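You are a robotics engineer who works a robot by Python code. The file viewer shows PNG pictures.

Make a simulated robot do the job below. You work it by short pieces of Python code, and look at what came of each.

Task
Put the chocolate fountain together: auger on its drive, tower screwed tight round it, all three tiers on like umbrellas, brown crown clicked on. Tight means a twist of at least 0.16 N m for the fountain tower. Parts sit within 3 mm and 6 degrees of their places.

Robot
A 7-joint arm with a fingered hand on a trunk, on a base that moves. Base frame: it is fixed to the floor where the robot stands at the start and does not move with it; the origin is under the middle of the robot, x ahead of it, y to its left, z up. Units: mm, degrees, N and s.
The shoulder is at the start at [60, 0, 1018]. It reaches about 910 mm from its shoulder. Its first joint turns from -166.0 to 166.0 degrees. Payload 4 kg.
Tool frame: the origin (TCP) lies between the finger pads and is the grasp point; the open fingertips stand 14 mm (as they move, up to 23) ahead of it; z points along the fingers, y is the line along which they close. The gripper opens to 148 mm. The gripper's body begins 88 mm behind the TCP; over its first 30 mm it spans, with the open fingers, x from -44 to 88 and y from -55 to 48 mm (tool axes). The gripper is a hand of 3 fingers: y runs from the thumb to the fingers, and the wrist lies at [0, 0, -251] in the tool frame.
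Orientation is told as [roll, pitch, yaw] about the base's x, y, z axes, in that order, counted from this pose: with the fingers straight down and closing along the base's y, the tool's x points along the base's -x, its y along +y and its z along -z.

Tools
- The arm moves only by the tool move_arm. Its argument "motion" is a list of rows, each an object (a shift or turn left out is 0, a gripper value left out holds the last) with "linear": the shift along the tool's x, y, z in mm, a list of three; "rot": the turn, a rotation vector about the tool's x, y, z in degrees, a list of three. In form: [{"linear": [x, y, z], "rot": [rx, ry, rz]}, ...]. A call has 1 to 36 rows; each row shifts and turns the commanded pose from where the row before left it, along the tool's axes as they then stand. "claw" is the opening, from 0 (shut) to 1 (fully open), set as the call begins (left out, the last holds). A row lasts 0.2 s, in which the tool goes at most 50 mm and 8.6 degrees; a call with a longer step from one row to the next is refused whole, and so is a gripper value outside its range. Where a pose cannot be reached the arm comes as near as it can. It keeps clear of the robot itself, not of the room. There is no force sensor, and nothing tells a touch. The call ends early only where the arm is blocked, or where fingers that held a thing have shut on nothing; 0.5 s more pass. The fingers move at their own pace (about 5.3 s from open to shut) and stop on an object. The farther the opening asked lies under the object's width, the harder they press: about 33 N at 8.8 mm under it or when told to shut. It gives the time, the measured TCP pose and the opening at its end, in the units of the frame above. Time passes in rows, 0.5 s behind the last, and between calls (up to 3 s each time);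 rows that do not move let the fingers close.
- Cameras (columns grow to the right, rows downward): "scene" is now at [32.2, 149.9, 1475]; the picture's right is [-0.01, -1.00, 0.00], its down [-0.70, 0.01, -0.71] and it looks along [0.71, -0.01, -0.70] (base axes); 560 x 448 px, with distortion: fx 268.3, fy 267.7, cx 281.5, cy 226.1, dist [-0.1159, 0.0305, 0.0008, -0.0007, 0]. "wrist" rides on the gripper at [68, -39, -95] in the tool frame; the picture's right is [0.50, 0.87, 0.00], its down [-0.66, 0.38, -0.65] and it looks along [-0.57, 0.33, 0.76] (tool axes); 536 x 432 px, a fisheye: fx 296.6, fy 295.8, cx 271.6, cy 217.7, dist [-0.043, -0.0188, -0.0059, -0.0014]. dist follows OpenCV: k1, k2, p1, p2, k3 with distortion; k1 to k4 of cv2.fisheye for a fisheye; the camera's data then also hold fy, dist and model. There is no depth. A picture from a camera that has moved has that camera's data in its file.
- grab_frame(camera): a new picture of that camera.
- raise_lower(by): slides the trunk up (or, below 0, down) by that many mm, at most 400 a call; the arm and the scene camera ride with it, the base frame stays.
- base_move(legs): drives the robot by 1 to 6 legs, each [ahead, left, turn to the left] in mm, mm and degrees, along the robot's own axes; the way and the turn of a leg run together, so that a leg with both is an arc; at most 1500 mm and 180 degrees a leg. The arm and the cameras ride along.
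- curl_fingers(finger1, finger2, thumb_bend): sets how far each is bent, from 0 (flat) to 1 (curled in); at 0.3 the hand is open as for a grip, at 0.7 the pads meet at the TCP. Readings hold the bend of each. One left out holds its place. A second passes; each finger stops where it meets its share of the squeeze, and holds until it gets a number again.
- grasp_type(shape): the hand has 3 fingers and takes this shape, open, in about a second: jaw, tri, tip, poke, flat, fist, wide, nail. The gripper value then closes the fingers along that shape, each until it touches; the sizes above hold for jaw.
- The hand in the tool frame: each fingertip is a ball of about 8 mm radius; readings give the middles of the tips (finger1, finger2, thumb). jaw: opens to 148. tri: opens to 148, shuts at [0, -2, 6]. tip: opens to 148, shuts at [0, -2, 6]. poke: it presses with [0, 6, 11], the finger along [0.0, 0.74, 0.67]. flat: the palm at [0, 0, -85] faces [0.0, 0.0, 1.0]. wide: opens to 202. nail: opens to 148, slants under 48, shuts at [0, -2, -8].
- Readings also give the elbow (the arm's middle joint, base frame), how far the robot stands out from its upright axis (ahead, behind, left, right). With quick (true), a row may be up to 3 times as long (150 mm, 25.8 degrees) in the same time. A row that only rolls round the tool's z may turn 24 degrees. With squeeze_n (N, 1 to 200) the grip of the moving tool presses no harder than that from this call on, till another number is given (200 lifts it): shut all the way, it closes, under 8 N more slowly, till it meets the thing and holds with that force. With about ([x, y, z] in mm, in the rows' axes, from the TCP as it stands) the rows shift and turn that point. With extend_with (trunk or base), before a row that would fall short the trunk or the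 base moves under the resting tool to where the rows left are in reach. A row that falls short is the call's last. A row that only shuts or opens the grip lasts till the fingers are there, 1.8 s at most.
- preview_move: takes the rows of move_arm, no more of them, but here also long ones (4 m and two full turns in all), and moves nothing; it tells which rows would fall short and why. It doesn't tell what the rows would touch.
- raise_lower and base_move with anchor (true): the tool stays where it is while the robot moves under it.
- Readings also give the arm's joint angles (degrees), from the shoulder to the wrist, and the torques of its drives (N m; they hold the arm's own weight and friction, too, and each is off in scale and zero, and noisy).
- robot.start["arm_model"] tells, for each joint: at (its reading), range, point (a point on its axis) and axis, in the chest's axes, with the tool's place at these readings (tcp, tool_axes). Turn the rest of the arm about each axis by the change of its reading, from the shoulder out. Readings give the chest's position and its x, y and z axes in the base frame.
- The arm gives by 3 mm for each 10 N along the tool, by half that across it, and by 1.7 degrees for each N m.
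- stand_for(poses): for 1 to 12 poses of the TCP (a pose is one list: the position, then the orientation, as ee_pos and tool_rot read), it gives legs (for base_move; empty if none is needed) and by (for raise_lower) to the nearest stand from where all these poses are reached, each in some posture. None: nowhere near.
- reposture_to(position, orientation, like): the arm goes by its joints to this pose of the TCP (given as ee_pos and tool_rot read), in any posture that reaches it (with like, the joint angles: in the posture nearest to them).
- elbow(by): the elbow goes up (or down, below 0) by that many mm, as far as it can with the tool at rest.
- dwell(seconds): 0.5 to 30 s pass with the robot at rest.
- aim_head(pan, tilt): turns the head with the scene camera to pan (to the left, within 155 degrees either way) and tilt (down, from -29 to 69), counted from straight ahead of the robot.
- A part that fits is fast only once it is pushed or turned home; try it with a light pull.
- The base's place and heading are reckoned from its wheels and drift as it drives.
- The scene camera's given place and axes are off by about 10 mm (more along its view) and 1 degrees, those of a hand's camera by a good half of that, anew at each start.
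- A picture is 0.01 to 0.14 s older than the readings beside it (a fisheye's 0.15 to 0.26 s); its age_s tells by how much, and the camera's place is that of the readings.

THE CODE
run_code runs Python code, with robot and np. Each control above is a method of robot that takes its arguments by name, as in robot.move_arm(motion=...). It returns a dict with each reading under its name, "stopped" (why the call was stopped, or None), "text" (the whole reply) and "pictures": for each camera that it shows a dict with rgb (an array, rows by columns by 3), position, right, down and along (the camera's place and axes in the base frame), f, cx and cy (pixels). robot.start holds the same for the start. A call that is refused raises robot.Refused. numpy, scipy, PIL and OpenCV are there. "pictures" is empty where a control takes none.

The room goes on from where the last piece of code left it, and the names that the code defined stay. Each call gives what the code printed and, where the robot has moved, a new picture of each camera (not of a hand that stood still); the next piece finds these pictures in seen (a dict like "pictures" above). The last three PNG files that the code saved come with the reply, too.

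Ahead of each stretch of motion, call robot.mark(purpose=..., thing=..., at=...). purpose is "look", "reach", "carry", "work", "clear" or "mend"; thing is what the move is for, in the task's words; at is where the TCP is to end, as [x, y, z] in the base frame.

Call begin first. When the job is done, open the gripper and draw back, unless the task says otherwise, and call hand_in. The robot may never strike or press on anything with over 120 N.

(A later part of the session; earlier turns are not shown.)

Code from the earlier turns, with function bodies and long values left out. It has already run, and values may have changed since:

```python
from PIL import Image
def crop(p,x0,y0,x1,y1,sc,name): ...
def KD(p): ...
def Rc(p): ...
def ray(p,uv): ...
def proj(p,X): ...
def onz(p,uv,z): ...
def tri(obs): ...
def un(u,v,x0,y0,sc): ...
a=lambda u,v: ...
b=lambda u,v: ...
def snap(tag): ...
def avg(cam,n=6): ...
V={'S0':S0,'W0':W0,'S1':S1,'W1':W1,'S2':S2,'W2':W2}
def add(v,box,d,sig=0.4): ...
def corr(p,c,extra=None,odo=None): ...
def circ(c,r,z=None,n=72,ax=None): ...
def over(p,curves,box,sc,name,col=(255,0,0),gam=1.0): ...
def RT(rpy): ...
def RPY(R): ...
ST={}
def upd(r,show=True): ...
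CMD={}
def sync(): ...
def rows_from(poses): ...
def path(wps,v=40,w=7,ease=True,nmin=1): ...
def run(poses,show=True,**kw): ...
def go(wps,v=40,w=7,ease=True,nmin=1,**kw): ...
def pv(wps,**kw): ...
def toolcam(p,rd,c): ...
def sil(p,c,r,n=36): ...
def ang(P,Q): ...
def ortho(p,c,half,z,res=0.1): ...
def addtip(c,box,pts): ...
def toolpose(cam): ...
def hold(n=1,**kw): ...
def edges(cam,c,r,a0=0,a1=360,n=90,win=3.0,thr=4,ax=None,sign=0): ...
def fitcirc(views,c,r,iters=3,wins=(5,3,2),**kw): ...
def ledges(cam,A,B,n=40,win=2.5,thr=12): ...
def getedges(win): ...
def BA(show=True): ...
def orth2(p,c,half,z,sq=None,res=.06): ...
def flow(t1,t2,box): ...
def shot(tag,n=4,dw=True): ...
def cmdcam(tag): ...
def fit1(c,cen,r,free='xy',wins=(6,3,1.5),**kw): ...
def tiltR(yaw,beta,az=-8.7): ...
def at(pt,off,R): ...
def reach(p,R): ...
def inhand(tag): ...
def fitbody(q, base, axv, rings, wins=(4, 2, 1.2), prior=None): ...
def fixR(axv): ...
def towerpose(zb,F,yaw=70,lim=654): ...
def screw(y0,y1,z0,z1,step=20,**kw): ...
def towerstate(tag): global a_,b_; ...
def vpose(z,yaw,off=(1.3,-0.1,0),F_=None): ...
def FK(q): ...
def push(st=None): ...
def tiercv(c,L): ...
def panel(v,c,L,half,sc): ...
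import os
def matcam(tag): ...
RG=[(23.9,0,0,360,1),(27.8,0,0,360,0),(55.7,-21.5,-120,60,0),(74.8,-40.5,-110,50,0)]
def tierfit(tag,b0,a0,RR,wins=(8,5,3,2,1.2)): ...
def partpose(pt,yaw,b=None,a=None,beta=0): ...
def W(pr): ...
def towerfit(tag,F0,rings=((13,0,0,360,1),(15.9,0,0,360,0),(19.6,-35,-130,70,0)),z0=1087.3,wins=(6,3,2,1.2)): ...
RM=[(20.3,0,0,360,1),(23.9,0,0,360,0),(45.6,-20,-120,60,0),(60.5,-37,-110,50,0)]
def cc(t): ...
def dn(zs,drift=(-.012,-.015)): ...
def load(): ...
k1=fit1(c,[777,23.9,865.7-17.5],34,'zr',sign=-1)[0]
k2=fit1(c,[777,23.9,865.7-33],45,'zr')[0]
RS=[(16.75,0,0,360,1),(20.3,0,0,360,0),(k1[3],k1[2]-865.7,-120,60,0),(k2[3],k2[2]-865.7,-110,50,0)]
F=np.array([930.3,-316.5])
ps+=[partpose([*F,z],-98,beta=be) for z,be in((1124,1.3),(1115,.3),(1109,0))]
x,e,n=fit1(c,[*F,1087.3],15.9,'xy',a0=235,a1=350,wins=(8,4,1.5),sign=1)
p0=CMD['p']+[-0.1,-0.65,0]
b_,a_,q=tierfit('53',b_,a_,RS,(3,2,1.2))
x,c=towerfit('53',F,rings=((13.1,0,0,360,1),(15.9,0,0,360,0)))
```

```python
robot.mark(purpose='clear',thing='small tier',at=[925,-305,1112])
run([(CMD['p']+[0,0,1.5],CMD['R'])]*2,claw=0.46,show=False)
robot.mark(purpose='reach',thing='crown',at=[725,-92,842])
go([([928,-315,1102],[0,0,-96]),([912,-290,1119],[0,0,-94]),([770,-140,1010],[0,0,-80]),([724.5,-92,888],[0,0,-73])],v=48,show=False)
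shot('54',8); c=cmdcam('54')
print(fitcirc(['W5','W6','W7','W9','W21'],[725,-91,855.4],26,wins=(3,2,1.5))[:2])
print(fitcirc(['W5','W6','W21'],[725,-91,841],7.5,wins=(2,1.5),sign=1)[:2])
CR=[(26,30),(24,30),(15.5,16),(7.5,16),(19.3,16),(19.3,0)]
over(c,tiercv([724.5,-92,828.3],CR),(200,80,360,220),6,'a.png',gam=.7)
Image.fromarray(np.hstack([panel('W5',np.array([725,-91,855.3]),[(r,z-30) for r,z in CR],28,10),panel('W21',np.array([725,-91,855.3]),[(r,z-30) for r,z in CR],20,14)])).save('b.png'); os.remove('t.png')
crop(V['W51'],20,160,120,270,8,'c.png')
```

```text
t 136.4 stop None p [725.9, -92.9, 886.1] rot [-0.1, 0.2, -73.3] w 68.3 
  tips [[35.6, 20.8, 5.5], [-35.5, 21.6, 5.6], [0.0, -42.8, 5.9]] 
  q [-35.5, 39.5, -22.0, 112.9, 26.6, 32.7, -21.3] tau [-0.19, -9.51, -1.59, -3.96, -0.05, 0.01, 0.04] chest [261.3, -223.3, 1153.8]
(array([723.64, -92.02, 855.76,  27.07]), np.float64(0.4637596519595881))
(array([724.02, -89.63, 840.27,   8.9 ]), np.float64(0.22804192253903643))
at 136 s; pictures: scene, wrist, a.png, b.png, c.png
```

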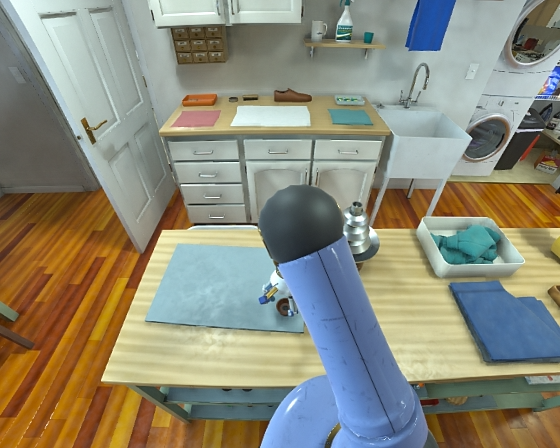

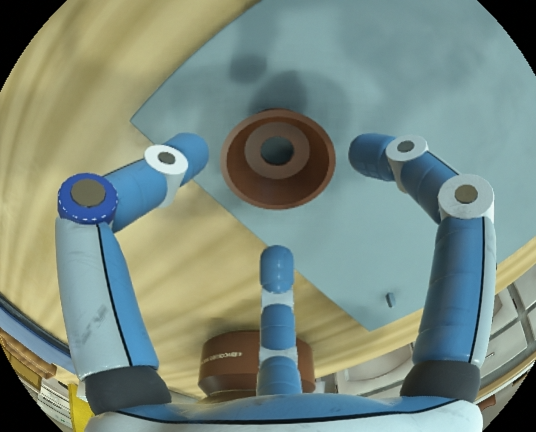

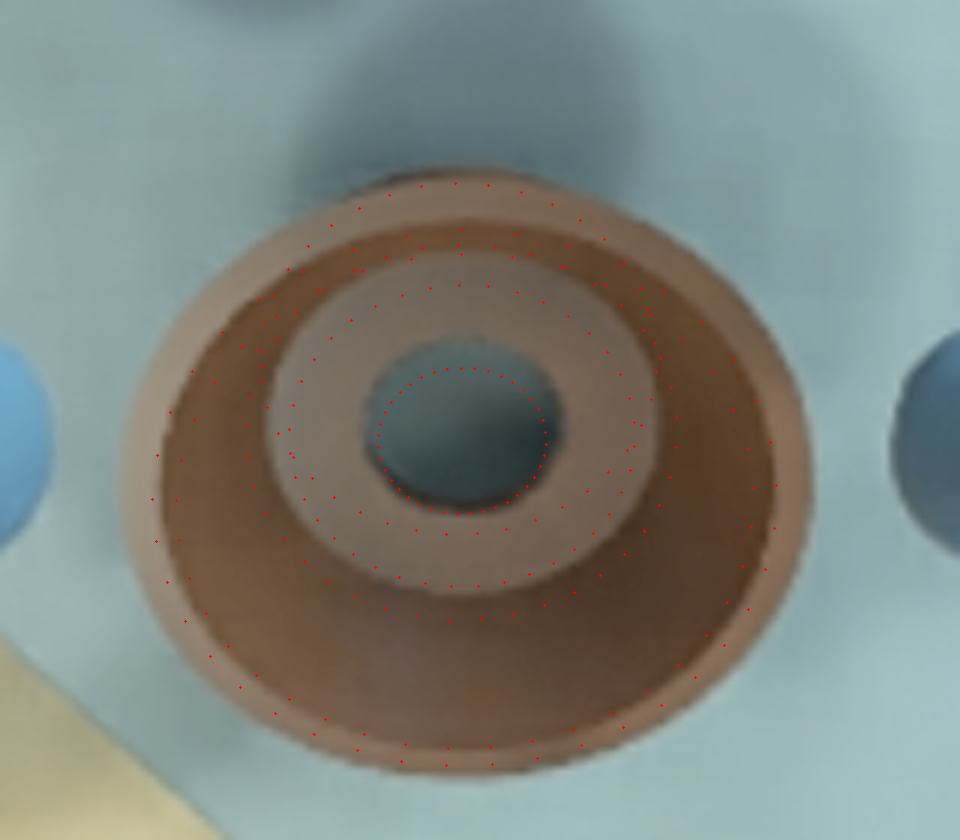

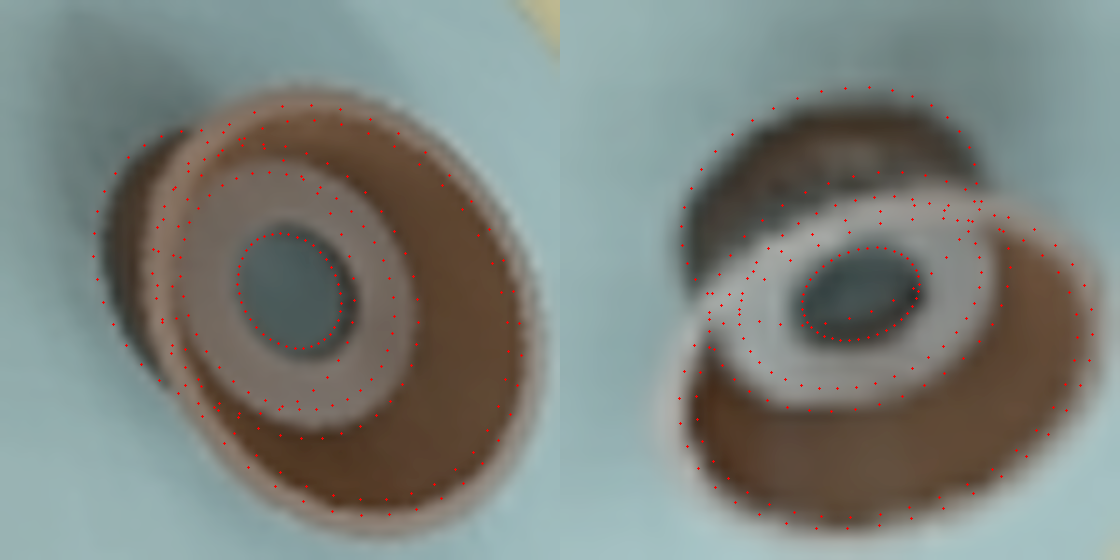

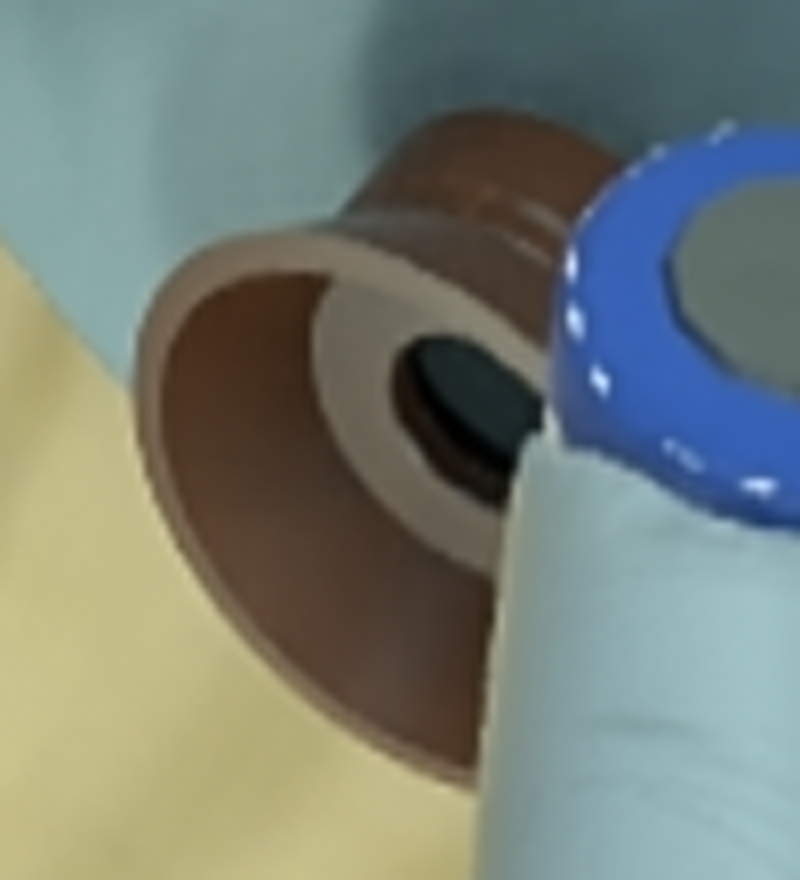

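```python
for nm,z,r,sg in[('rim in',856.3,25.2,1),('floor',841.3,17.2,-1),('hole',841.3,8.9,1),('rim out',855,28.2,0)]:
    print(nm,fitcirc(['W5','W6','W7','W9','W21','W14'],[724.5,-90.7,z],r,wins=(2,1.5,1.2),sign=sg)[:2])
for z in(856,858,860):
    print(z,fit1(c,[724,-91,z],25.2,'xyr',sign=1,wins=(3,1.5))[0],fit1(c,[724,-91,z-1.5],28.3,'xyr',wins=(3,1.5))[0],fit1(c,[724,-91,z-15],17.2,'xyr',sign=-1,wins=(4,1.5))[0],fit1(c,[724,-91,z-15],8.9,'xyr',wins=(4,1.5))[0])
print(matcam('54'))
```

```text
rim in (array([724.14, -90.06, 855.32,  25.46]), np.float64(0.26483096281436325))
floor (array([724.2 , -89.99, 841.28,  17.26]), np.float64(0.3015571230279619))
hole (array([724.24, -90.03, 840.89,   8.85]), np.float64(0.27720340412508193))
rim out (array([722.93, -91.13, 853.69,  27.54]), np.float64(0.5016104743569958))
856 [724.67 -91.85 856.    26.01] [723.97 -90.97 854.5   28.09] [725.01 -92.19 841.    17.87] [724.8  -92.06 841.     9.27]
858 [723.78 -91.1  858.    25.61] [724.43 -91.64 856.5   29.28] [724.21 -91.52 843.    17.62] [724.   -91.4  843.     9.15]
860 [722.9  -90.36 860.    25.2 ] [723.54 -90.89 858.5   28.83] [723.41 -90.85 845.    17.37] [723.2  -90.72 845.     9.02]
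mat adj [ 0.2   0.37 -6.33  0.03 -0.04 -0.12] [12, 6, 4, 0]
[ 0.2   0.37 -6.33  0.03 -0.04 -0.12]
at 136 s; pictures: none, as the robot has not moved
```

```python
t0=np.array(ST['joint torques'])
go([at([723.3,-90.6,839.8],[0.6,0.5,5.2],RT([0,0,-73]))],v=18,show=False)
print(ST['ee_pos'],ST['joint torques'])
hold(2,claw=0,squeeze_n=24,show=False)
shot('55',8)
print(cc(ST['fingertips']))
RC=[(25.35,0,0,360,1),(17.3,-14,30,270,-1),(8.95,-14,0,360,0)]
b_,a_,q=tierfit('55',[*cc(ST['fingertips'])[0],-14.5],[0,0],RC)
over(q,[circ(b_+a_*h,r,n=60,ax=a_) for r,h,*_ in RC],(160,100,410,300),4,'a.png')
```

```text
[724.6, -91.9, 844.8] [0.41, -9.59, -0.96, -2.74, 0.05, 0.03, 0.01]
t 140.8 stop None p [724.5, -91.8, 844.6] rot [0.0, 0.3, -73.3] w 36.4 
  tips [[24.9, 15.1, 4.5], [-21.7, 12.2, 4.7], [0.2, -22.0, 4.9]] 
  q [-32.5, 44.9, -18.1, 112.1, 29.0, 27.5, -23.4] tau [-0.03, -9.51, -1.76, -3.37, -0.07, 0.0, 0.06] chest [261.2, -223.3, 1153.8]
(array([2.24, 3.42]), np.float64(25.49764131322712))
  res [(-0.03, 0.06), (0.05, 0.08), (-0.09, 0.14)]
55 in hand [  1.65   4.18 -13.3 ] [0.64 0.95] world [726.48 -88.51 858.3 ] tilt [0.6  0.89]
at 141 s; pictures: scene, wrist, a.png
```

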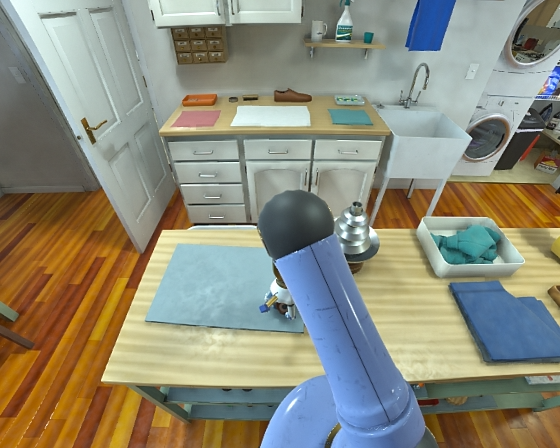

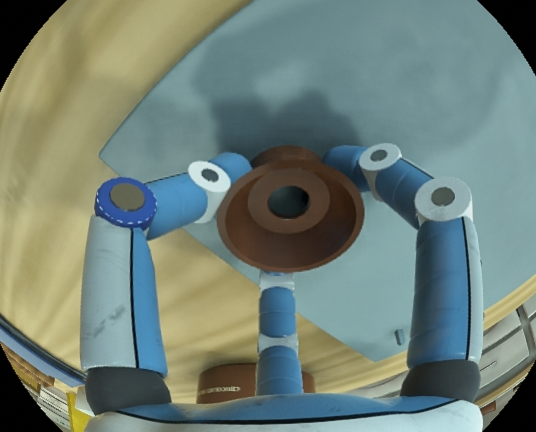

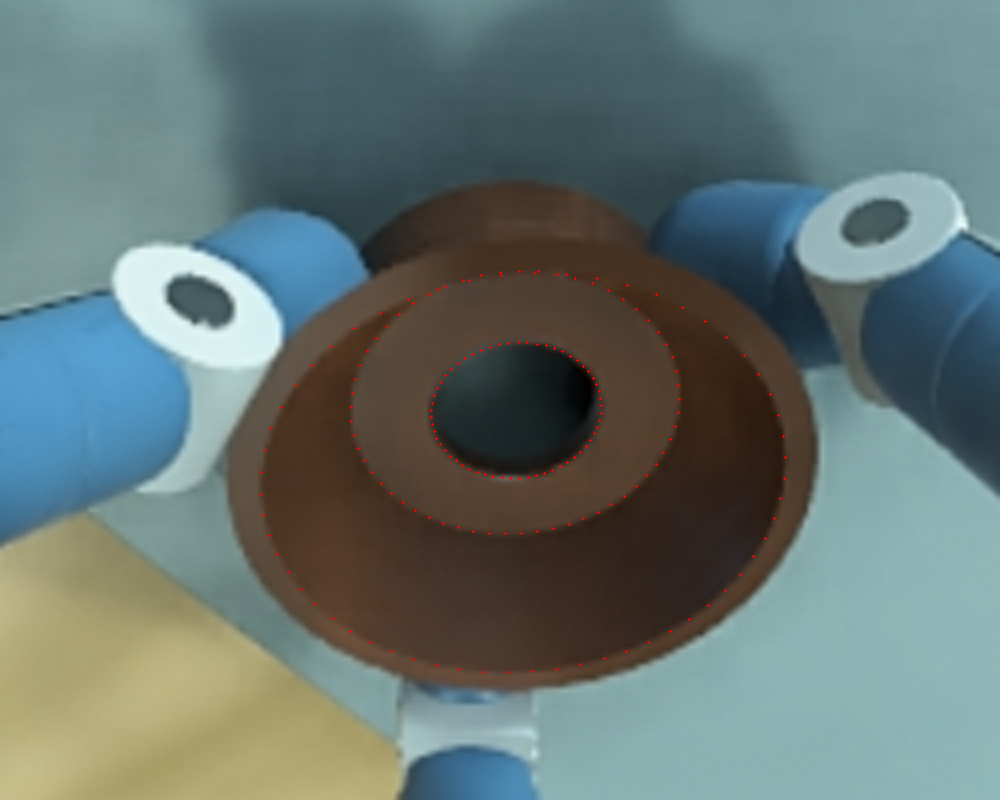

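```python
print('sleeve bottom',fit1(q,[1.5,3.9,16.5],19.5,'z',a0=-80,a1=15,wins=(4,1.5),sign=1))
robot.mark(purpose='carry',thing='crown',at=[926,-318,1090])
a_=np.array([0.005,0.007,-1.]);a_/=np.linalg.norm(a_)
F=np.array([930.2,-317.2]); p0=CMD['p']+CMD['R']@b_
ps=path([W(partpose(p0+[6,-6,45],-75)),W(partpose([870,-235,1122],-92,beta=.6)),W(partpose([*F,1131],-98,beta=.6))],v=42)
ps+=[partpose([*F,z],-98) for z in(1126,1122)]
print([round(reach(*q)) for q in ps])
run(ps,show=False); shot('56',8)
b_,a_,q=tierfit('56',b_,a_,RC,(4,2,1.2))
c=cmdcam('56'); c52=cmdcam('52')
for cam in(c52,c):
    print(fit1(cam,[*F,935],105.6,'xy',wins=(4,2,1.5)),fit1(cam,[*F,941.5],74.8,'xy',a0=50,a1=180,wins=(4,2,1.5)),fit1(cam,[*F,989.5],60.5,'xy',a0=70,a1=160,wins=(4,2,1.5)))
over(c,[circ([*F,1087.3],r,n=50) for r in(13,15.9)],(215,125,365,275),6,'a.png',gam=.7)
```

```text
sleeve bottom (array([ 1.5 ,  3.9 , 16.29, 19.5 ]), 0.09, 86)
[425, 425, 431, 444, 461, 483, 508, 535, 564, 592, 618, 636, 645, 646, 645]
t 144.8 stop None p [926.6, -320.0, 1107.8] rot [0.5, 0.5, -98.3] w 36.3 
  tips [[24.8, 16.3, 5.1], [-20.3, 13.3, 4.8], [-0.1, -20.9, 5.3]] 
  q [-1.9, 54.2, -32.4, 40.7, 26.3, 89.4, -10.4] tau [0.09, -13.13, -1.97, -6.46, -0.01, 0.02, 0.06] chest [261.4, -223.4, 1153.8]
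  res [(-0.04, 0.07), (0.04, 0.08), (0.04, 0.09)]
56 in hand [  1.98   5.21 -13.17] [1.2  1.51] world [ 931.23 -317.   1121.9 ] tilt [1.22 0.76]
(array([ 930.9 , -317.08,  935.  ,  105.6 ]), 0.1, 51) (array([ 930.75, -316.29,  941.5 ,   74.8 ]), 0.1, 90) (array([ 930.05, -317.84,  989.5 ,   60.5 ]), 0.16, 82)
(array([ 929.68, -317.18,  935.  ,  105.6 ]), 0.22, 51) (array([ 929.58, -316.29,  941.5 ,   74.8 ]), 0.09, 90) (array([ 929.28, -317.55,  989.5 ,   60.5 ]), 0.16, 88)
at 145 s; pictures: scene, wrist, a.png
```

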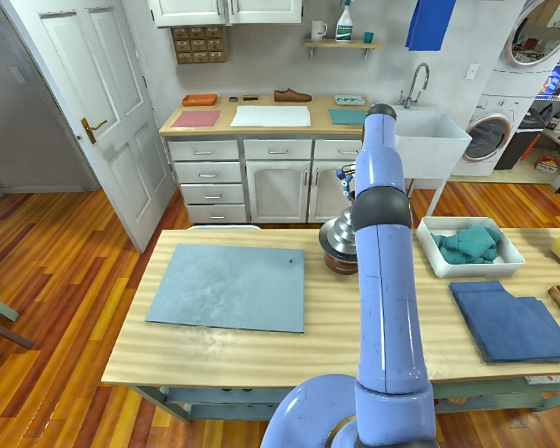

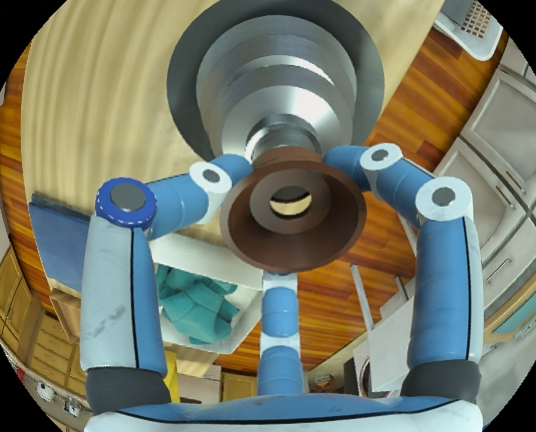

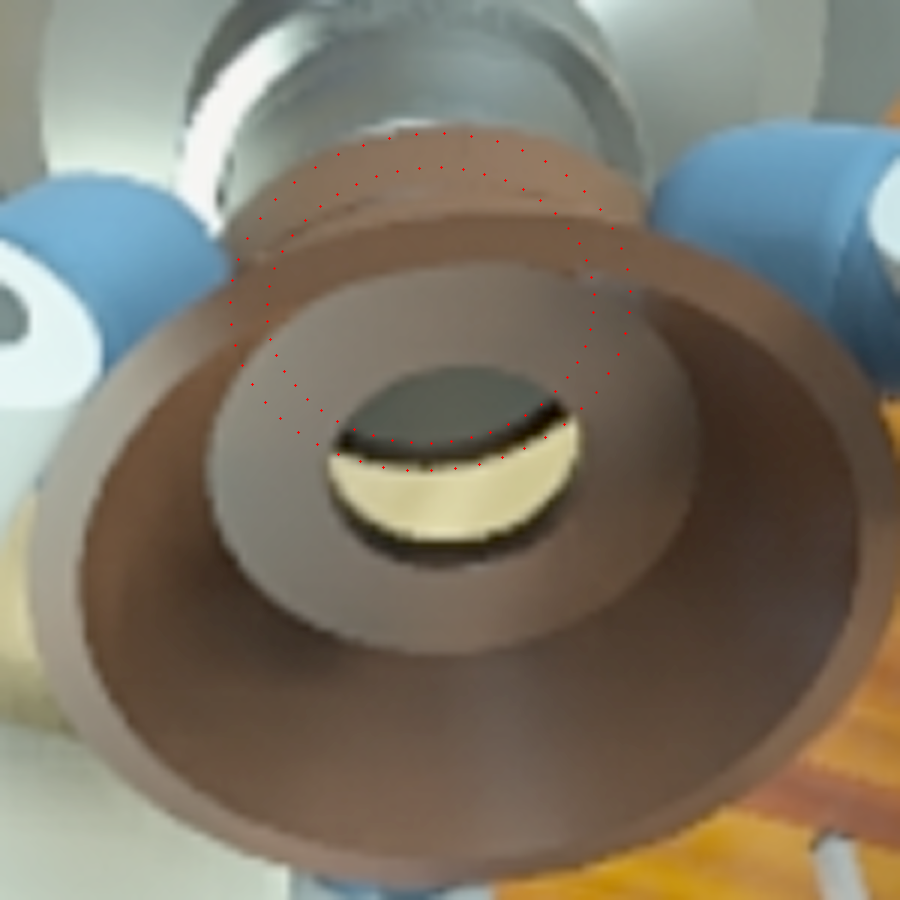

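```python
print(fit1(c,[929.4,-316.8,1087.3],15.9,'xy',a0=270,a1=335,wins=(3,1.5),sign=1),fit1(c,[929.4,-316.8,1069.7],20.3,'xy',a0=50,a1=190,wins=(2,1.5)))
F=np.array([929.4,-316.8])
sb=b_-29.6*a_
a_=np.array([0.015,0.021,-1.]);a_/=np.linalg.norm(a_)
def crownpose(zb): return partpose([F[0]-.012*(1092-zb),F[1]-.012*(1092-zb),zb],-98,b=sb)
t0=np.array(ST['joint torques'])
run([crownpose(z) for z in(1090,1087.5,1085,1082.5)],show=False); print(ST['ee_pos'],CMD['p'],load(),push())
if load()[0]<2.5:
    run([crownpose(z) for z in(1080,1078)],show=False); print(ST['ee_pos'],CMD['p'],load(),push())
shot('57',6); print(load(),push())
def crownstate(tag):
    b,a,q=tierfit(tag,b_,a_,RC,(4,2,1.2)); c=cmdcam(tag); pp,R=toolpose(c)
    rm=fit1(c,[*F,935],105.6,'xyz',wins=(4,2,1.5))[0]; print('bowl rim',rm[:3],'crown rim - bowl rim',round((pp+R@b)[2]-rm[2],2))
crownstate('56');crownstate('57')
crop(V['W57'],200,90,380,280,5,'a.png')
```

```text
(array([ 930.05, -317.1 , 1087.3 ,   15.9 ]), 0.06, 90) (array([ 929.34, -317.18, 1069.7 ,   20.3 ]), 0.14, 87)
[925.7, -319.2, 1098.5] [ 924.37 -317.84 1098.8 ] (np.float64(1.8), np.float64(1.5)) (array([-0.11, -1.37]), np.float64(-0.0292794220570546))
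[925.4, -318.1, 1093.7] [ 924.31 -317.89 1094.3 ] (np.float64(1.6), np.float64(1.0)) (array([-0.48, -1.79]), np.float64(0.011178121156378345))
t 147.3 stop None p [925.2, -318.2, 1093.6] rot [1.0, 1.0, -98.1] w 36.0 
  tips [[24.8, 16.3, 5.1], [-20.7, 13.6, 4.9], [-0.1, -20.9, 5.3]] 
  q [-2.8, 53.0, -32.2, 45.9, 26.4, 85.5, -11.6] tau [1.56, -12.78, -3.01, -5.85, -0.52, -0.13, 0.1] chest [261.3, -223.1, 1153.8]
(np.float64(0.6), np.float64(2.0)) (array([-0.15, -1.91]), np.float64(0.05225909700926314))
  res [(-0.04, 0.06), (0.04, 0.09), (0.05, 0.09)]
56 in hand [  1.98   5.22 -13.17] [1.21 1.51] world [ 931.24 -317.   1121.89] tilt [1.23 0.77]
bowl rim [ 929.69 -317.28  935.63] crown rim - bowl rim 186.27
  res [(-0.05, 0.06), (0.05, 0.06), (0.05, 0.1)]
57 in hand [  1.94   5.25 -13.36] [1.03 1.22] world [ 929.47 -316.85 1107.79] tilt [0.04 0.17]
bowl rim [ 931.15 -317.7   935.53] crown rim - bowl rim 172.26
at 147 s; pictures: scene, wrist, a.png
```

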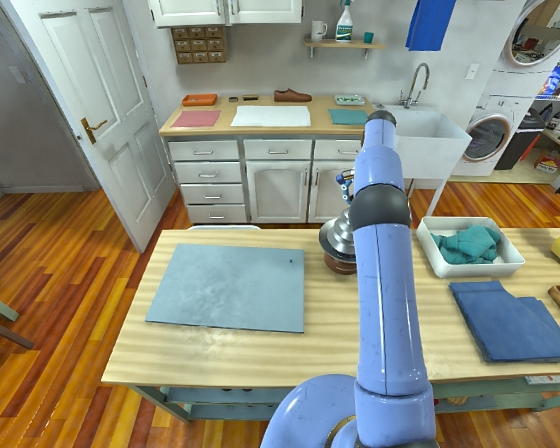

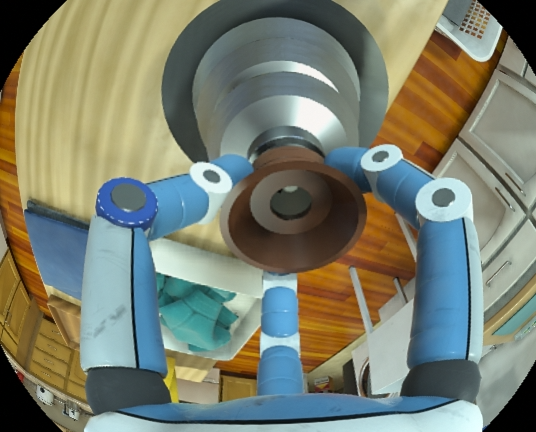

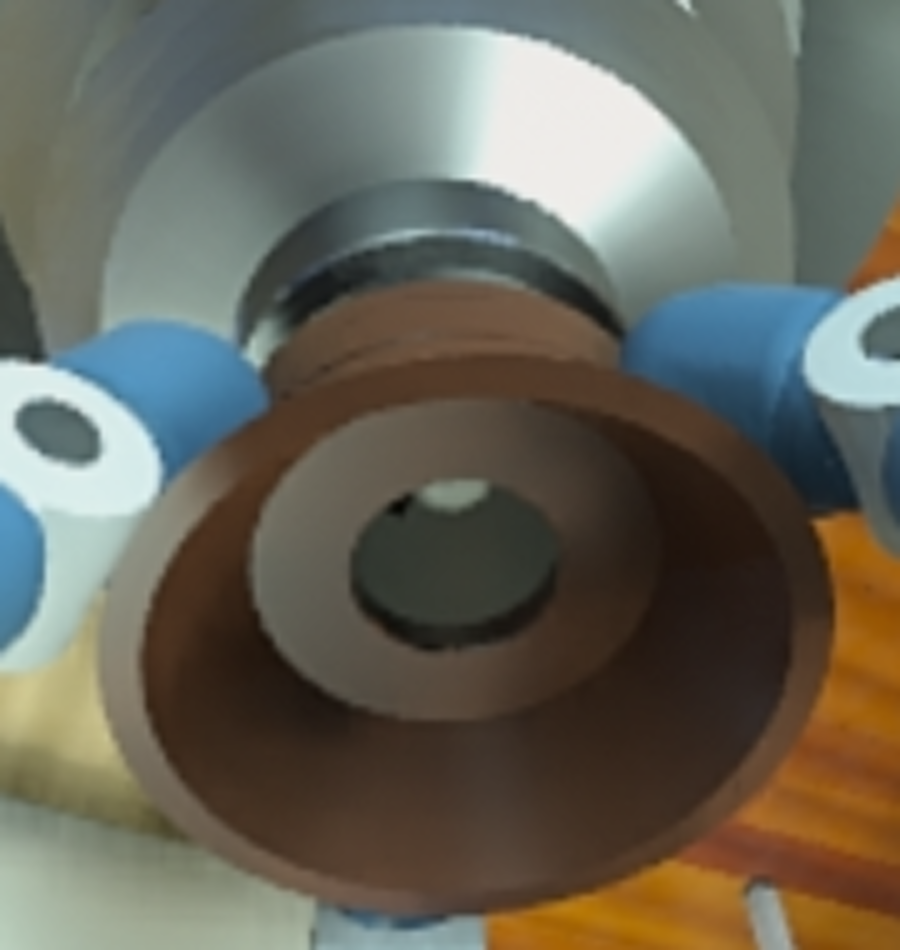

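```python
robot.mark(purpose='work',thing='crown',at=[925,-318,1090])
F=F+[0.1,0.5]
for zb in(1076,1074,1072,1070):
    run([crownpose(zb)]*2,show=False); print(zb,ST['ee_pos'],CMD['p'],load(),push(),ST['fingertips'])
    if load()[0]>16: break
shot('58',6); print(load(),push()); crownstate('58')
crop(V['W58'],200,90,380,280,5,'a.png')
```

```text
1076 [923.7, -319.3, 1091.9] [ 924.39 -317.42 1092.3 ] (np.float64(1.9), np.float64(3.8)) (array([-0.3, -2.2]), np.float64(0.05507917405592044)) [[24.8, 16.3, 5.1], [-20.7, 13.6, 4.9], [-0.1, -20.9, 5.3]]
1074 [923.7, -319.2, 1091.6] [ 924.37 -317.44 1090.3 ] (np.float64(3.4), np.float64(7.3)) (array([-0.47, -1.18]), np.float64(0.038824847480024016)) [[24.8, 16.3, 5.1], [-20.7, 13.6, 4.9], [0.4, -19.1, 5.4]]
1072 [925.5, -317.7, 1089.8] [ 924.34 -317.47 1088.3 ] (np.float64(6.1), np.float64(12.4)) (array([-0.85, -2.33]), np.float64(0.044106929081838914)) [[24.8, 16.3, 5.1], [-20.7, 13.6, 4.9], [0.4, -19.1, 5.4]]
1070 [925.5, -317.6, 1089.3] [ 924.32 -317.49 1086.3 ] (np.float64(9.2), np.float64(18.2)) (array([-1.08, -1.73]), np.float64(-0.02924536862532755)) [[24.8, 16.3, 5.1], [-20.7, 13.6, 4.9], [0.4, -19.1, 5.4]]
t 149.9 stop None p [925.5, -317.6, 1089.3] rot [1.4, 1.0, -98.2] w 36.6 
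  tips [[24.8, 16.3, 5.1], [-20.7, 13.6, 4.9], [0.4, -19.1, 5.4]] 
  q [-3.1, 52.8, -32.1, 46.9, 26.4, 84.4, -11.7] tau [1.1, -7.42, -1.37, -1.45, -0.46, 0.16, 0.07] chest [259.3, -222.3, 1154.5]
(np.float64(9.5), np.float64(16.7)) (array([-1.14, -1.3 ]), np.float64(0.017908555657631393))
  res [(-0.03, 0.06), (0.04, 0.1), (0.02, 0.1)]
58 in hand [  1.97   5.57 -14.76] [1.02 1.38] world [ 929.76 -316.48 1101.2 ] tilt [0.2  0.13]
bowl rim [ 930.06 -317.63  930.03] crown rim - bowl rim 171.17
at 150 s; pictures: scene, wrist, a.png
```

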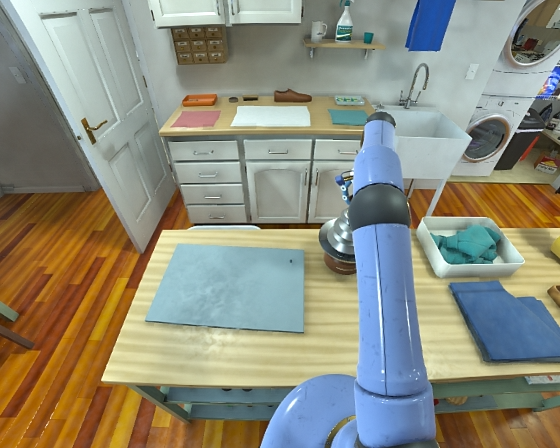

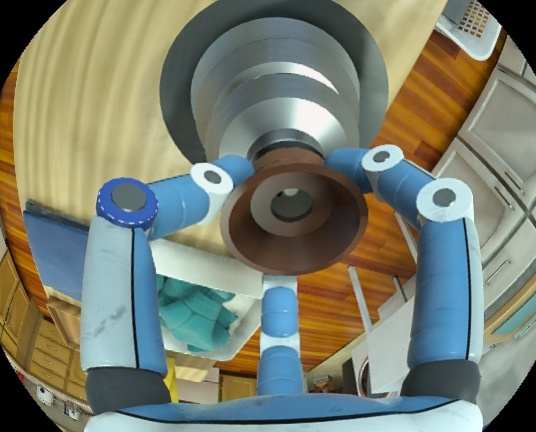

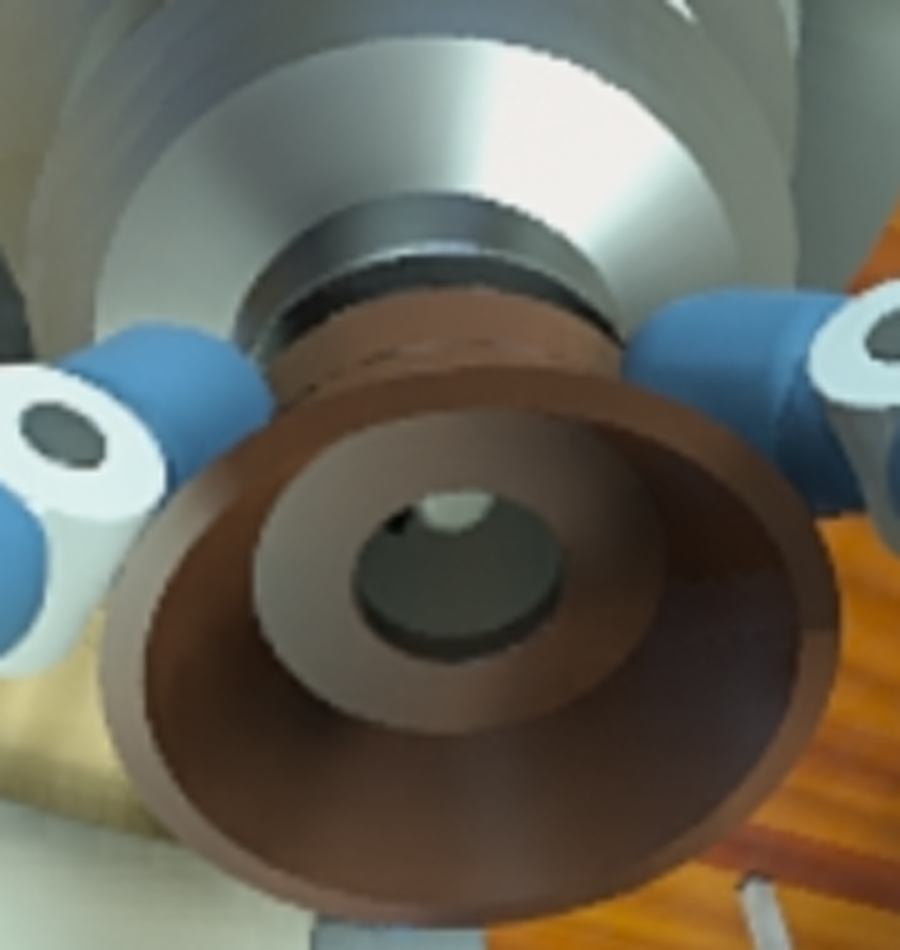

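```python
for zb in(1068,1066,1064.5):
    l0=load()[1]
    run([crownpose(zb)]*2,show=False); print(zb,ST['ee_pos'],CMD['p'],load(),push(),ST['fingertips'])
    if load()[1]<l0: break
shot('59',6); print(load(),push()); crownstate('59')
crop(V['W59'],200,90,380,280,5,'a.png')
```

```text
1068 [924.5, -316.8, 1090.8] [ 924.29 -317.51 1084.3 ] (np.float64(10.8), np.float64(19.0)) (array([-1.51, -2.33]), np.float64(0.013090250794171577)) [[24.8, 16.3, 5.1], [-20.7, 13.6, 4.9], [-0.2, -20.0, 3.3]]
1066 [925.1, -318.7, 1089.2] [ 924.27 -317.54 1082.3 ] (np.float64(12.9), np.float64(24.6)) (array([-1.84, -2.54]), np.float64(0.005947750476055864)) [[24.8, 16.3, 5.1], [-20.5, 13.3, 4.6], [-0.2, -20.0, 3.3]]
1064.5 [924.3, -319.2, 1087.9] [ 924.25 -317.56 1080.8 ] (np.float64(14.1), np.float64(27.0)) (array([-1.89, -1.76]), np.float64(-0.05095180466250058)) [[26.2, 15.7, 4.6], [-20.9, 12.5, 3.5], [-0.2, -20.0, 3.3]]
t 152.0 stop None p [924.2, -319.2, 1087.7] rot [1.4, 1.2, -98.2] w 38.3 
  tips [[26.2, 15.7, 4.6], [-20.9, 12.5, 3.5], [-0.2, -20.0, 3.3]] 
  q [-3.1, 52.6, -32.0, 47.6, 26.5, 83.7, -11.9] tau [1.13, -4.41, -0.55, 1.11, -0.64, 0.28, 0.06] chest [258.3, -223.1, 1153.1]
(np.float64(14.5), np.float64(25.2)) (array([-1.83, -1.8 ]), np.float64(0.00967835509167079))
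  res [(0.03, 0.14), (0.03, 0.12), (-0.04, 0.15)]
59 in hand [  3.17   4.66 -15.81] [ 4.25 -4.14] world [ 928.94 -315.24 1096.75] tilt [-4.82  4.09]
bowl rim [ 930.05 -317.71  926.74] crown rim - bowl rim 170.01
at 152 s; pictures: scene, wrist, a.png
```

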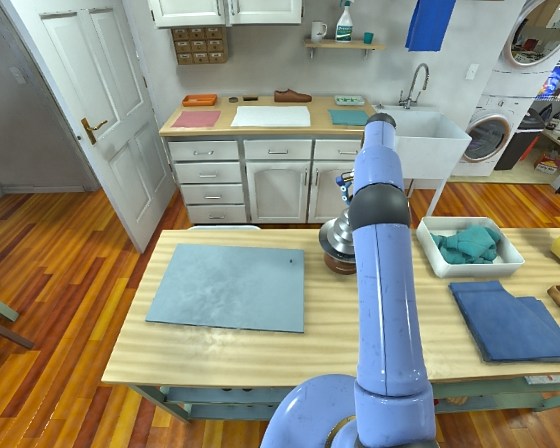

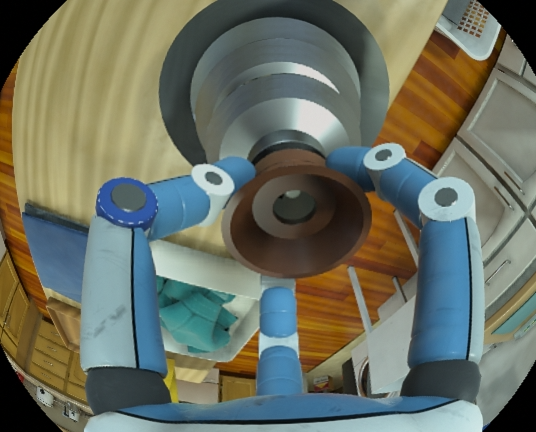

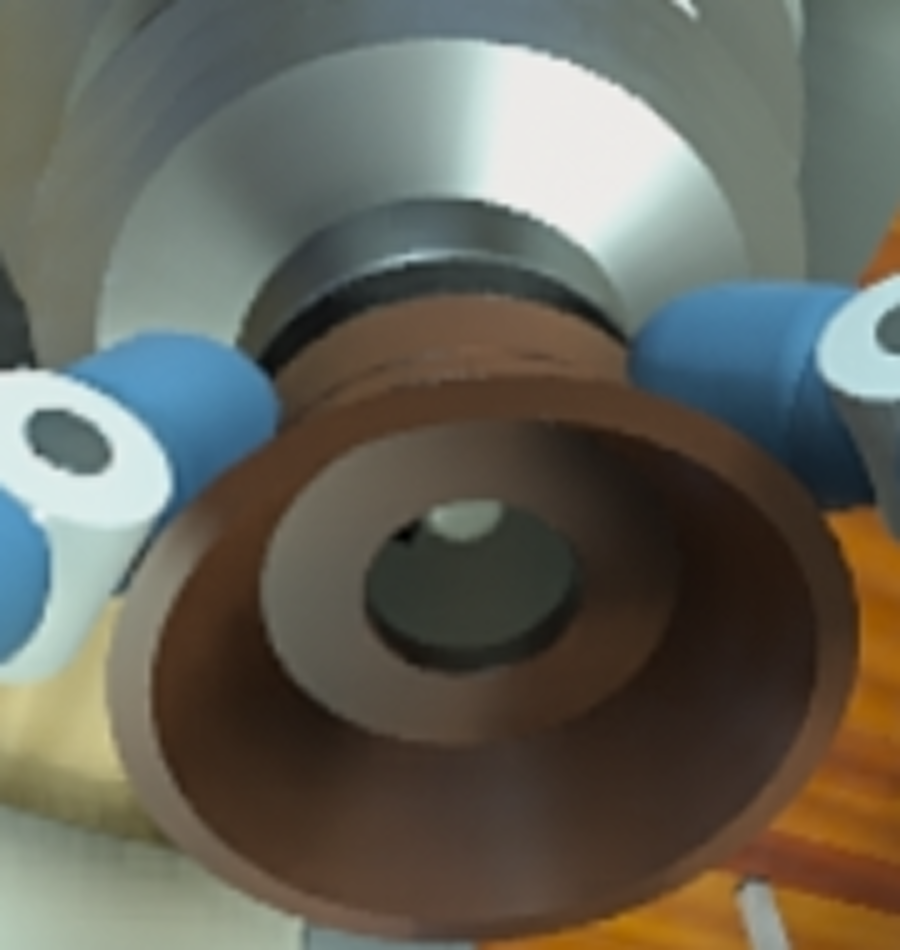

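```python
V['W59']=avg('wrist',12)
b,a,q=tierfit('59',[3.0,6.3,-16],a_,RC,(4,3,2,1.2,1.0))
over(q,[circ(b+a*h,r,n=60,ax=a) for r,h,*_ in RC]+[circ(b-29.6*a,19.5,n=60,ax=a),circ(b-1*a,28.6,n=60,ax=a)],(200,90,380,280),5,'a.png',col=(0,255,0),gam=.6)
b,a,q=tierfit('58',b_,a_,RC,(4,3,2,1.2,1.0))
over(q,[circ(b+a*h,r,n=60,ax=a) for r,h,*_ in RC]+[circ(b-29.6*a,19.5,n=60,ax=a),circ(b-1*a,28.6,n=60,ax=a)],(200,90,380,280),5,'b.png',col=(0,255,0),gam=.6)
```

```text
res [(-0.04, 0.05), (0.05, 0.08), (0.05, 0.11)]
59 in hand [  2.84   6.04 -16.85] [1.12 1.46] world [ 930.24 -315.77 1097.81] tilt [0.29 0.22]
  res [(-0.03, 0.06), (0.04, 0.09), (0.04, 0.1)]
58 in hand [  1.97   5.57 -14.76] [1.02 1.38] world [ 929.76 -316.48 1101.2 ] tilt [0.19 0.14]
at 152 s; pictures: a.png, b.png
```

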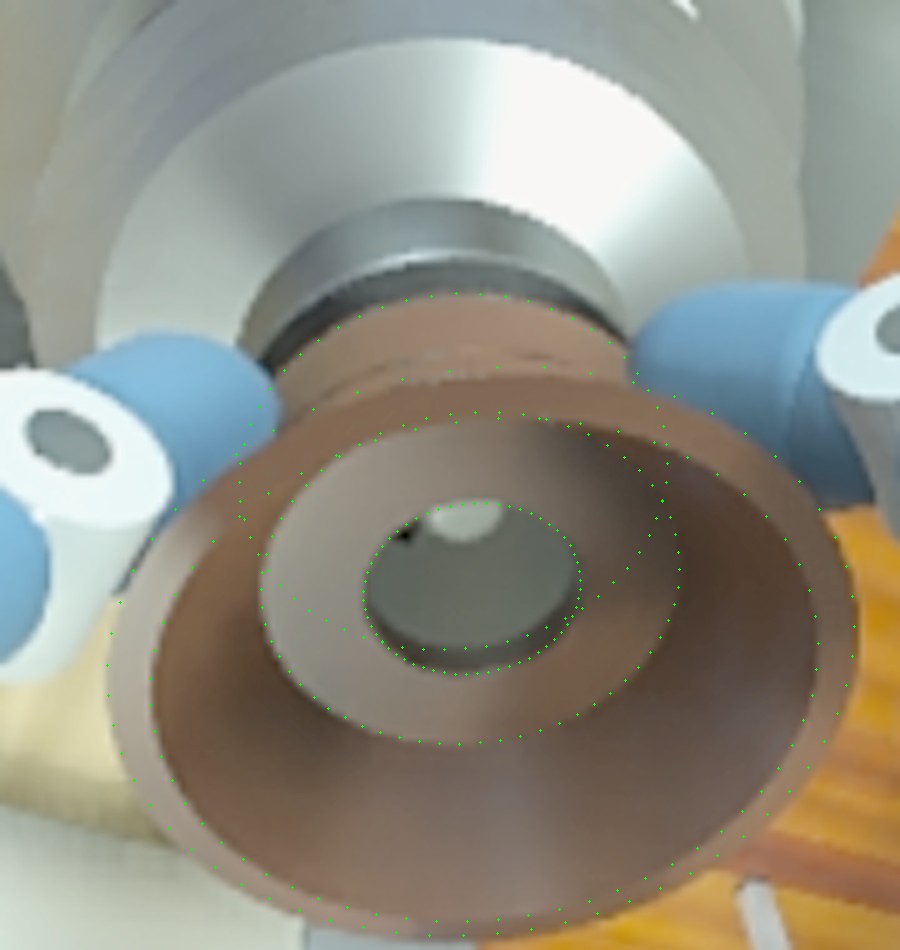

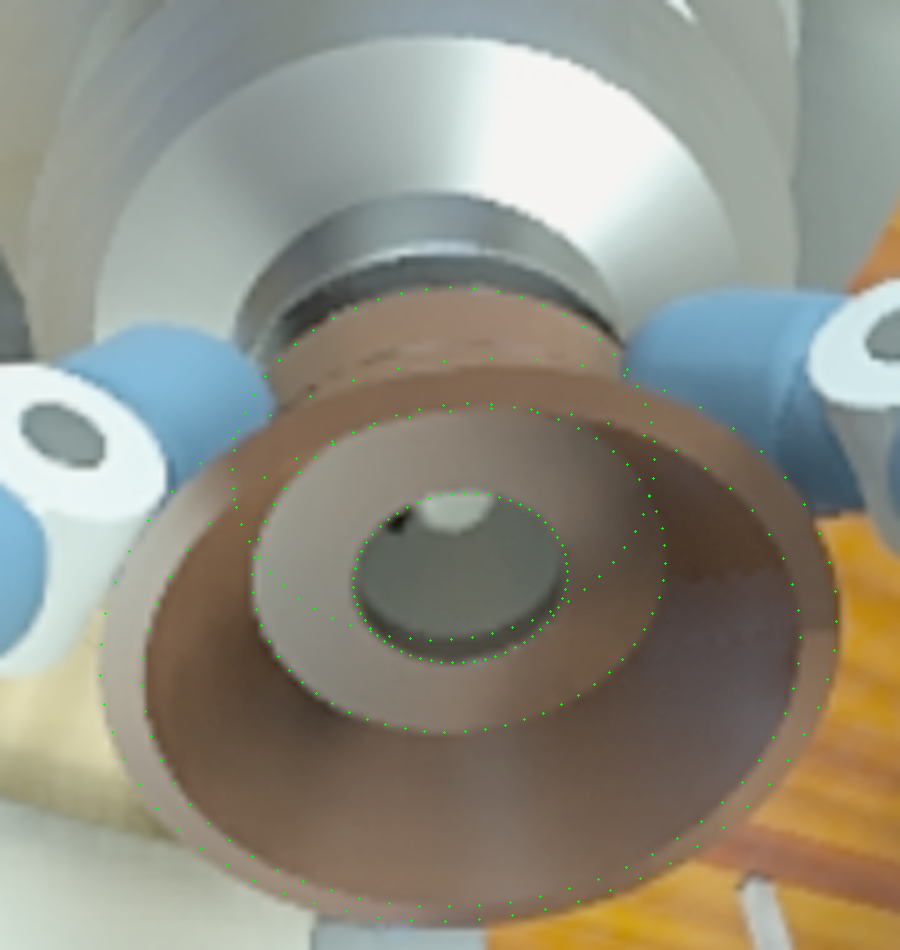

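```python
b_=np.array([2.84,6.04,-16.3])
run([crownpose(z) for z in(1069,1073,1075.5,1076)],show=False); print(ST['ee_pos'],CMD['p'],load(),push())
shot('60',6); print(load(),push()); crownstate('60')
```

```text
[924.6, -319.3, 1091.4] [ 924.39 -317.42 1092.3 ] (np.float64(0.7), np.float64(-1.9)) (array([-0.2 , -0.07]), np.float64(0.06351439289667768))
t 153.6 stop None p [924.7, -319.4, 1091.5] rot [1.1, 1.2, -98.1] w 37.7 
  tips [[26.2, 15.7, 4.6], [-22.4, 11.8, 4.4], [-0.4, -21.4, 4.7]] 
  q [-2.8, 52.9, -31.9, 46.3, 26.3, 85.0, -11.6] tau [-0.09, -13.17, -2.15, -6.79, 0.03, 0.0, 0.09] chest [260.1, -222.2, 1154.0]
(np.float64(-0.1), np.float64(-1.1)) (array([0.1 , 0.29]), np.float64(0.03287831041968718))
  res [(-0.05, 0.07), (0.0, 0.08), (0.13, 0.14)]
60 in hand [  2.65   5.26 -14.86] [1.04 1.07] world [ 929.62 -315.69 1107.3 ] tilt [-0.1  0.2]
bowl rim [ 931.18 -317.59  935.94] crown rim - bowl rim 171.37
at 154 s; pictures: scene, wrist
```

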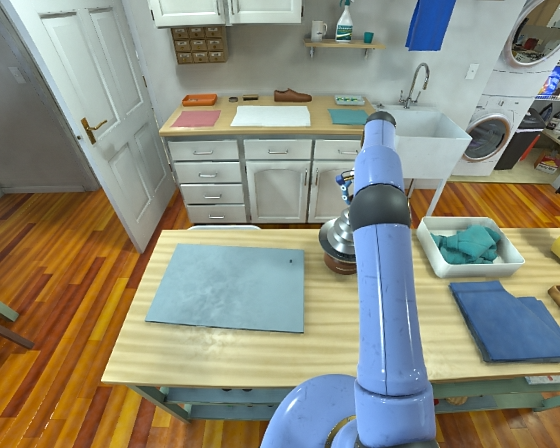

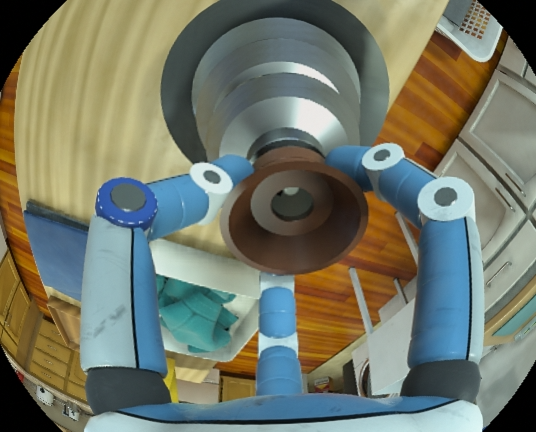

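```python
b_=np.array([2.65,5.26,-14.5])
run([crownpose(z) for z in(1077.2,1078)],show=False); print(ST['ee_pos'],CMD['p'],load(),push())
shot('61',6); print(load(),push()); crownstate('61')
```

```text
[925.5, -317.7, 1091.7] [ 924.41 -317.39 1094.3 ] (np.float64(-2.3), np.float64(-6.2)) (array([0.99, 0.44]), np.float64(-0.003912869007369794))
t 155.0 stop None p [925.5, -317.8, 1091.5] rot [1.1, 1.2, -98.1] w 37.2 
  tips [[26.2, 15.7, 4.6], [-21.4, 11.0, 3.9], [-0.5, -20.3, 3.5]] 
  q [-2.8, 53.0, -31.8, 46.1, 26.2, 85.2, -11.6] tau [-0.53, -15.3, -2.55, -8.68, 0.17, -0.32, 0.11] chest [260.3, -222.3, 1154.0]
(np.float64(-3.6), np.float64(-7.4)) (array([1.46, 0.38]), np.float64(0.05831700406152799))
  res [(-0.04, 0.05), (0.05, 0.07), (0.07, 0.17)]
61 in hand [  2.56   5.09 -14.32] [1.32 0.92] world [ 929.47 -315.73 1108.76] tilt [-0.21  0.49]
bowl rim [ 931.21 -317.66  937.75] crown rim - bowl rim 171.01
at 155 s; pictures: scene, wrist
```

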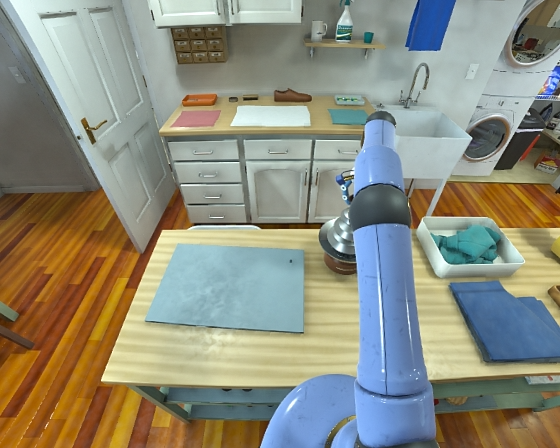

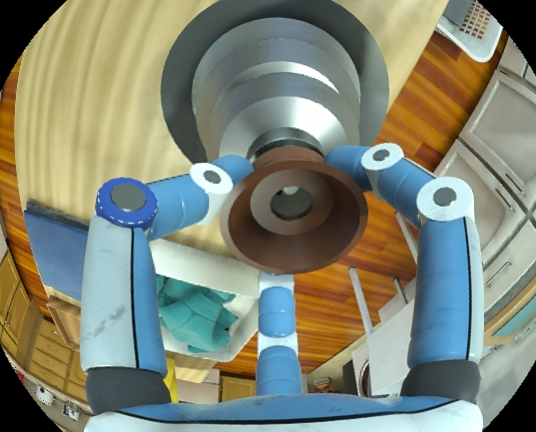

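```python
robot.mark(purpose='clear',thing='crown',at=[790,-110,1130])
pr=crownpose(1076)
run([pr,pr],claw=0.65,show=False); print(ST['gripper_width'])
go([([925,-315,1122],[1,1,-97]),([905,-285,1138],[1,0.5,-95]),([790,-110,1130],[0,0,-70])],v=42,claw=1.0,show=False)
shot('62',8)
crop(V['S62'],305,175,395,285,9,'a.png')
c=cmdcam('62'); u,v=proj(c,[930,-317,1010]).astype(int)
G=[930,-316.5,0]
cv=[circ(G,105.6,935.3)]+[circ(G,r,z0+h,40) for RR,z0 in((RG,982),(RM,1025.7),(RS,1069.7)) for r,h,*_ in RR[2:]]+[circ(G,25.4,1106.5,40)]
over(c,cv,(u-100,v-100,u+100,v+100),5,'b.png')
```

```text
49.6
t 158.8 stop None p [790.3, -110.7, 1125.9] rot [-0.1, 0.1, -70.3] w 148.1 
  tips [[71.1, 41.4, 5.8], [-71.2, 41.3, 6.0], [-0.6, -81.7, 5.8]] 
  q [-35.2, 25.4, -30.2, 86.0, 13.2, 72.2, -16.4] tau [0.04, -8.56, -1.55, -7.13, -0.01, 0.02, 0.05] chest [260.4, -222.8, 1152.2]
at 159 s; pictures: scene, wrist, a.png, b.png
```

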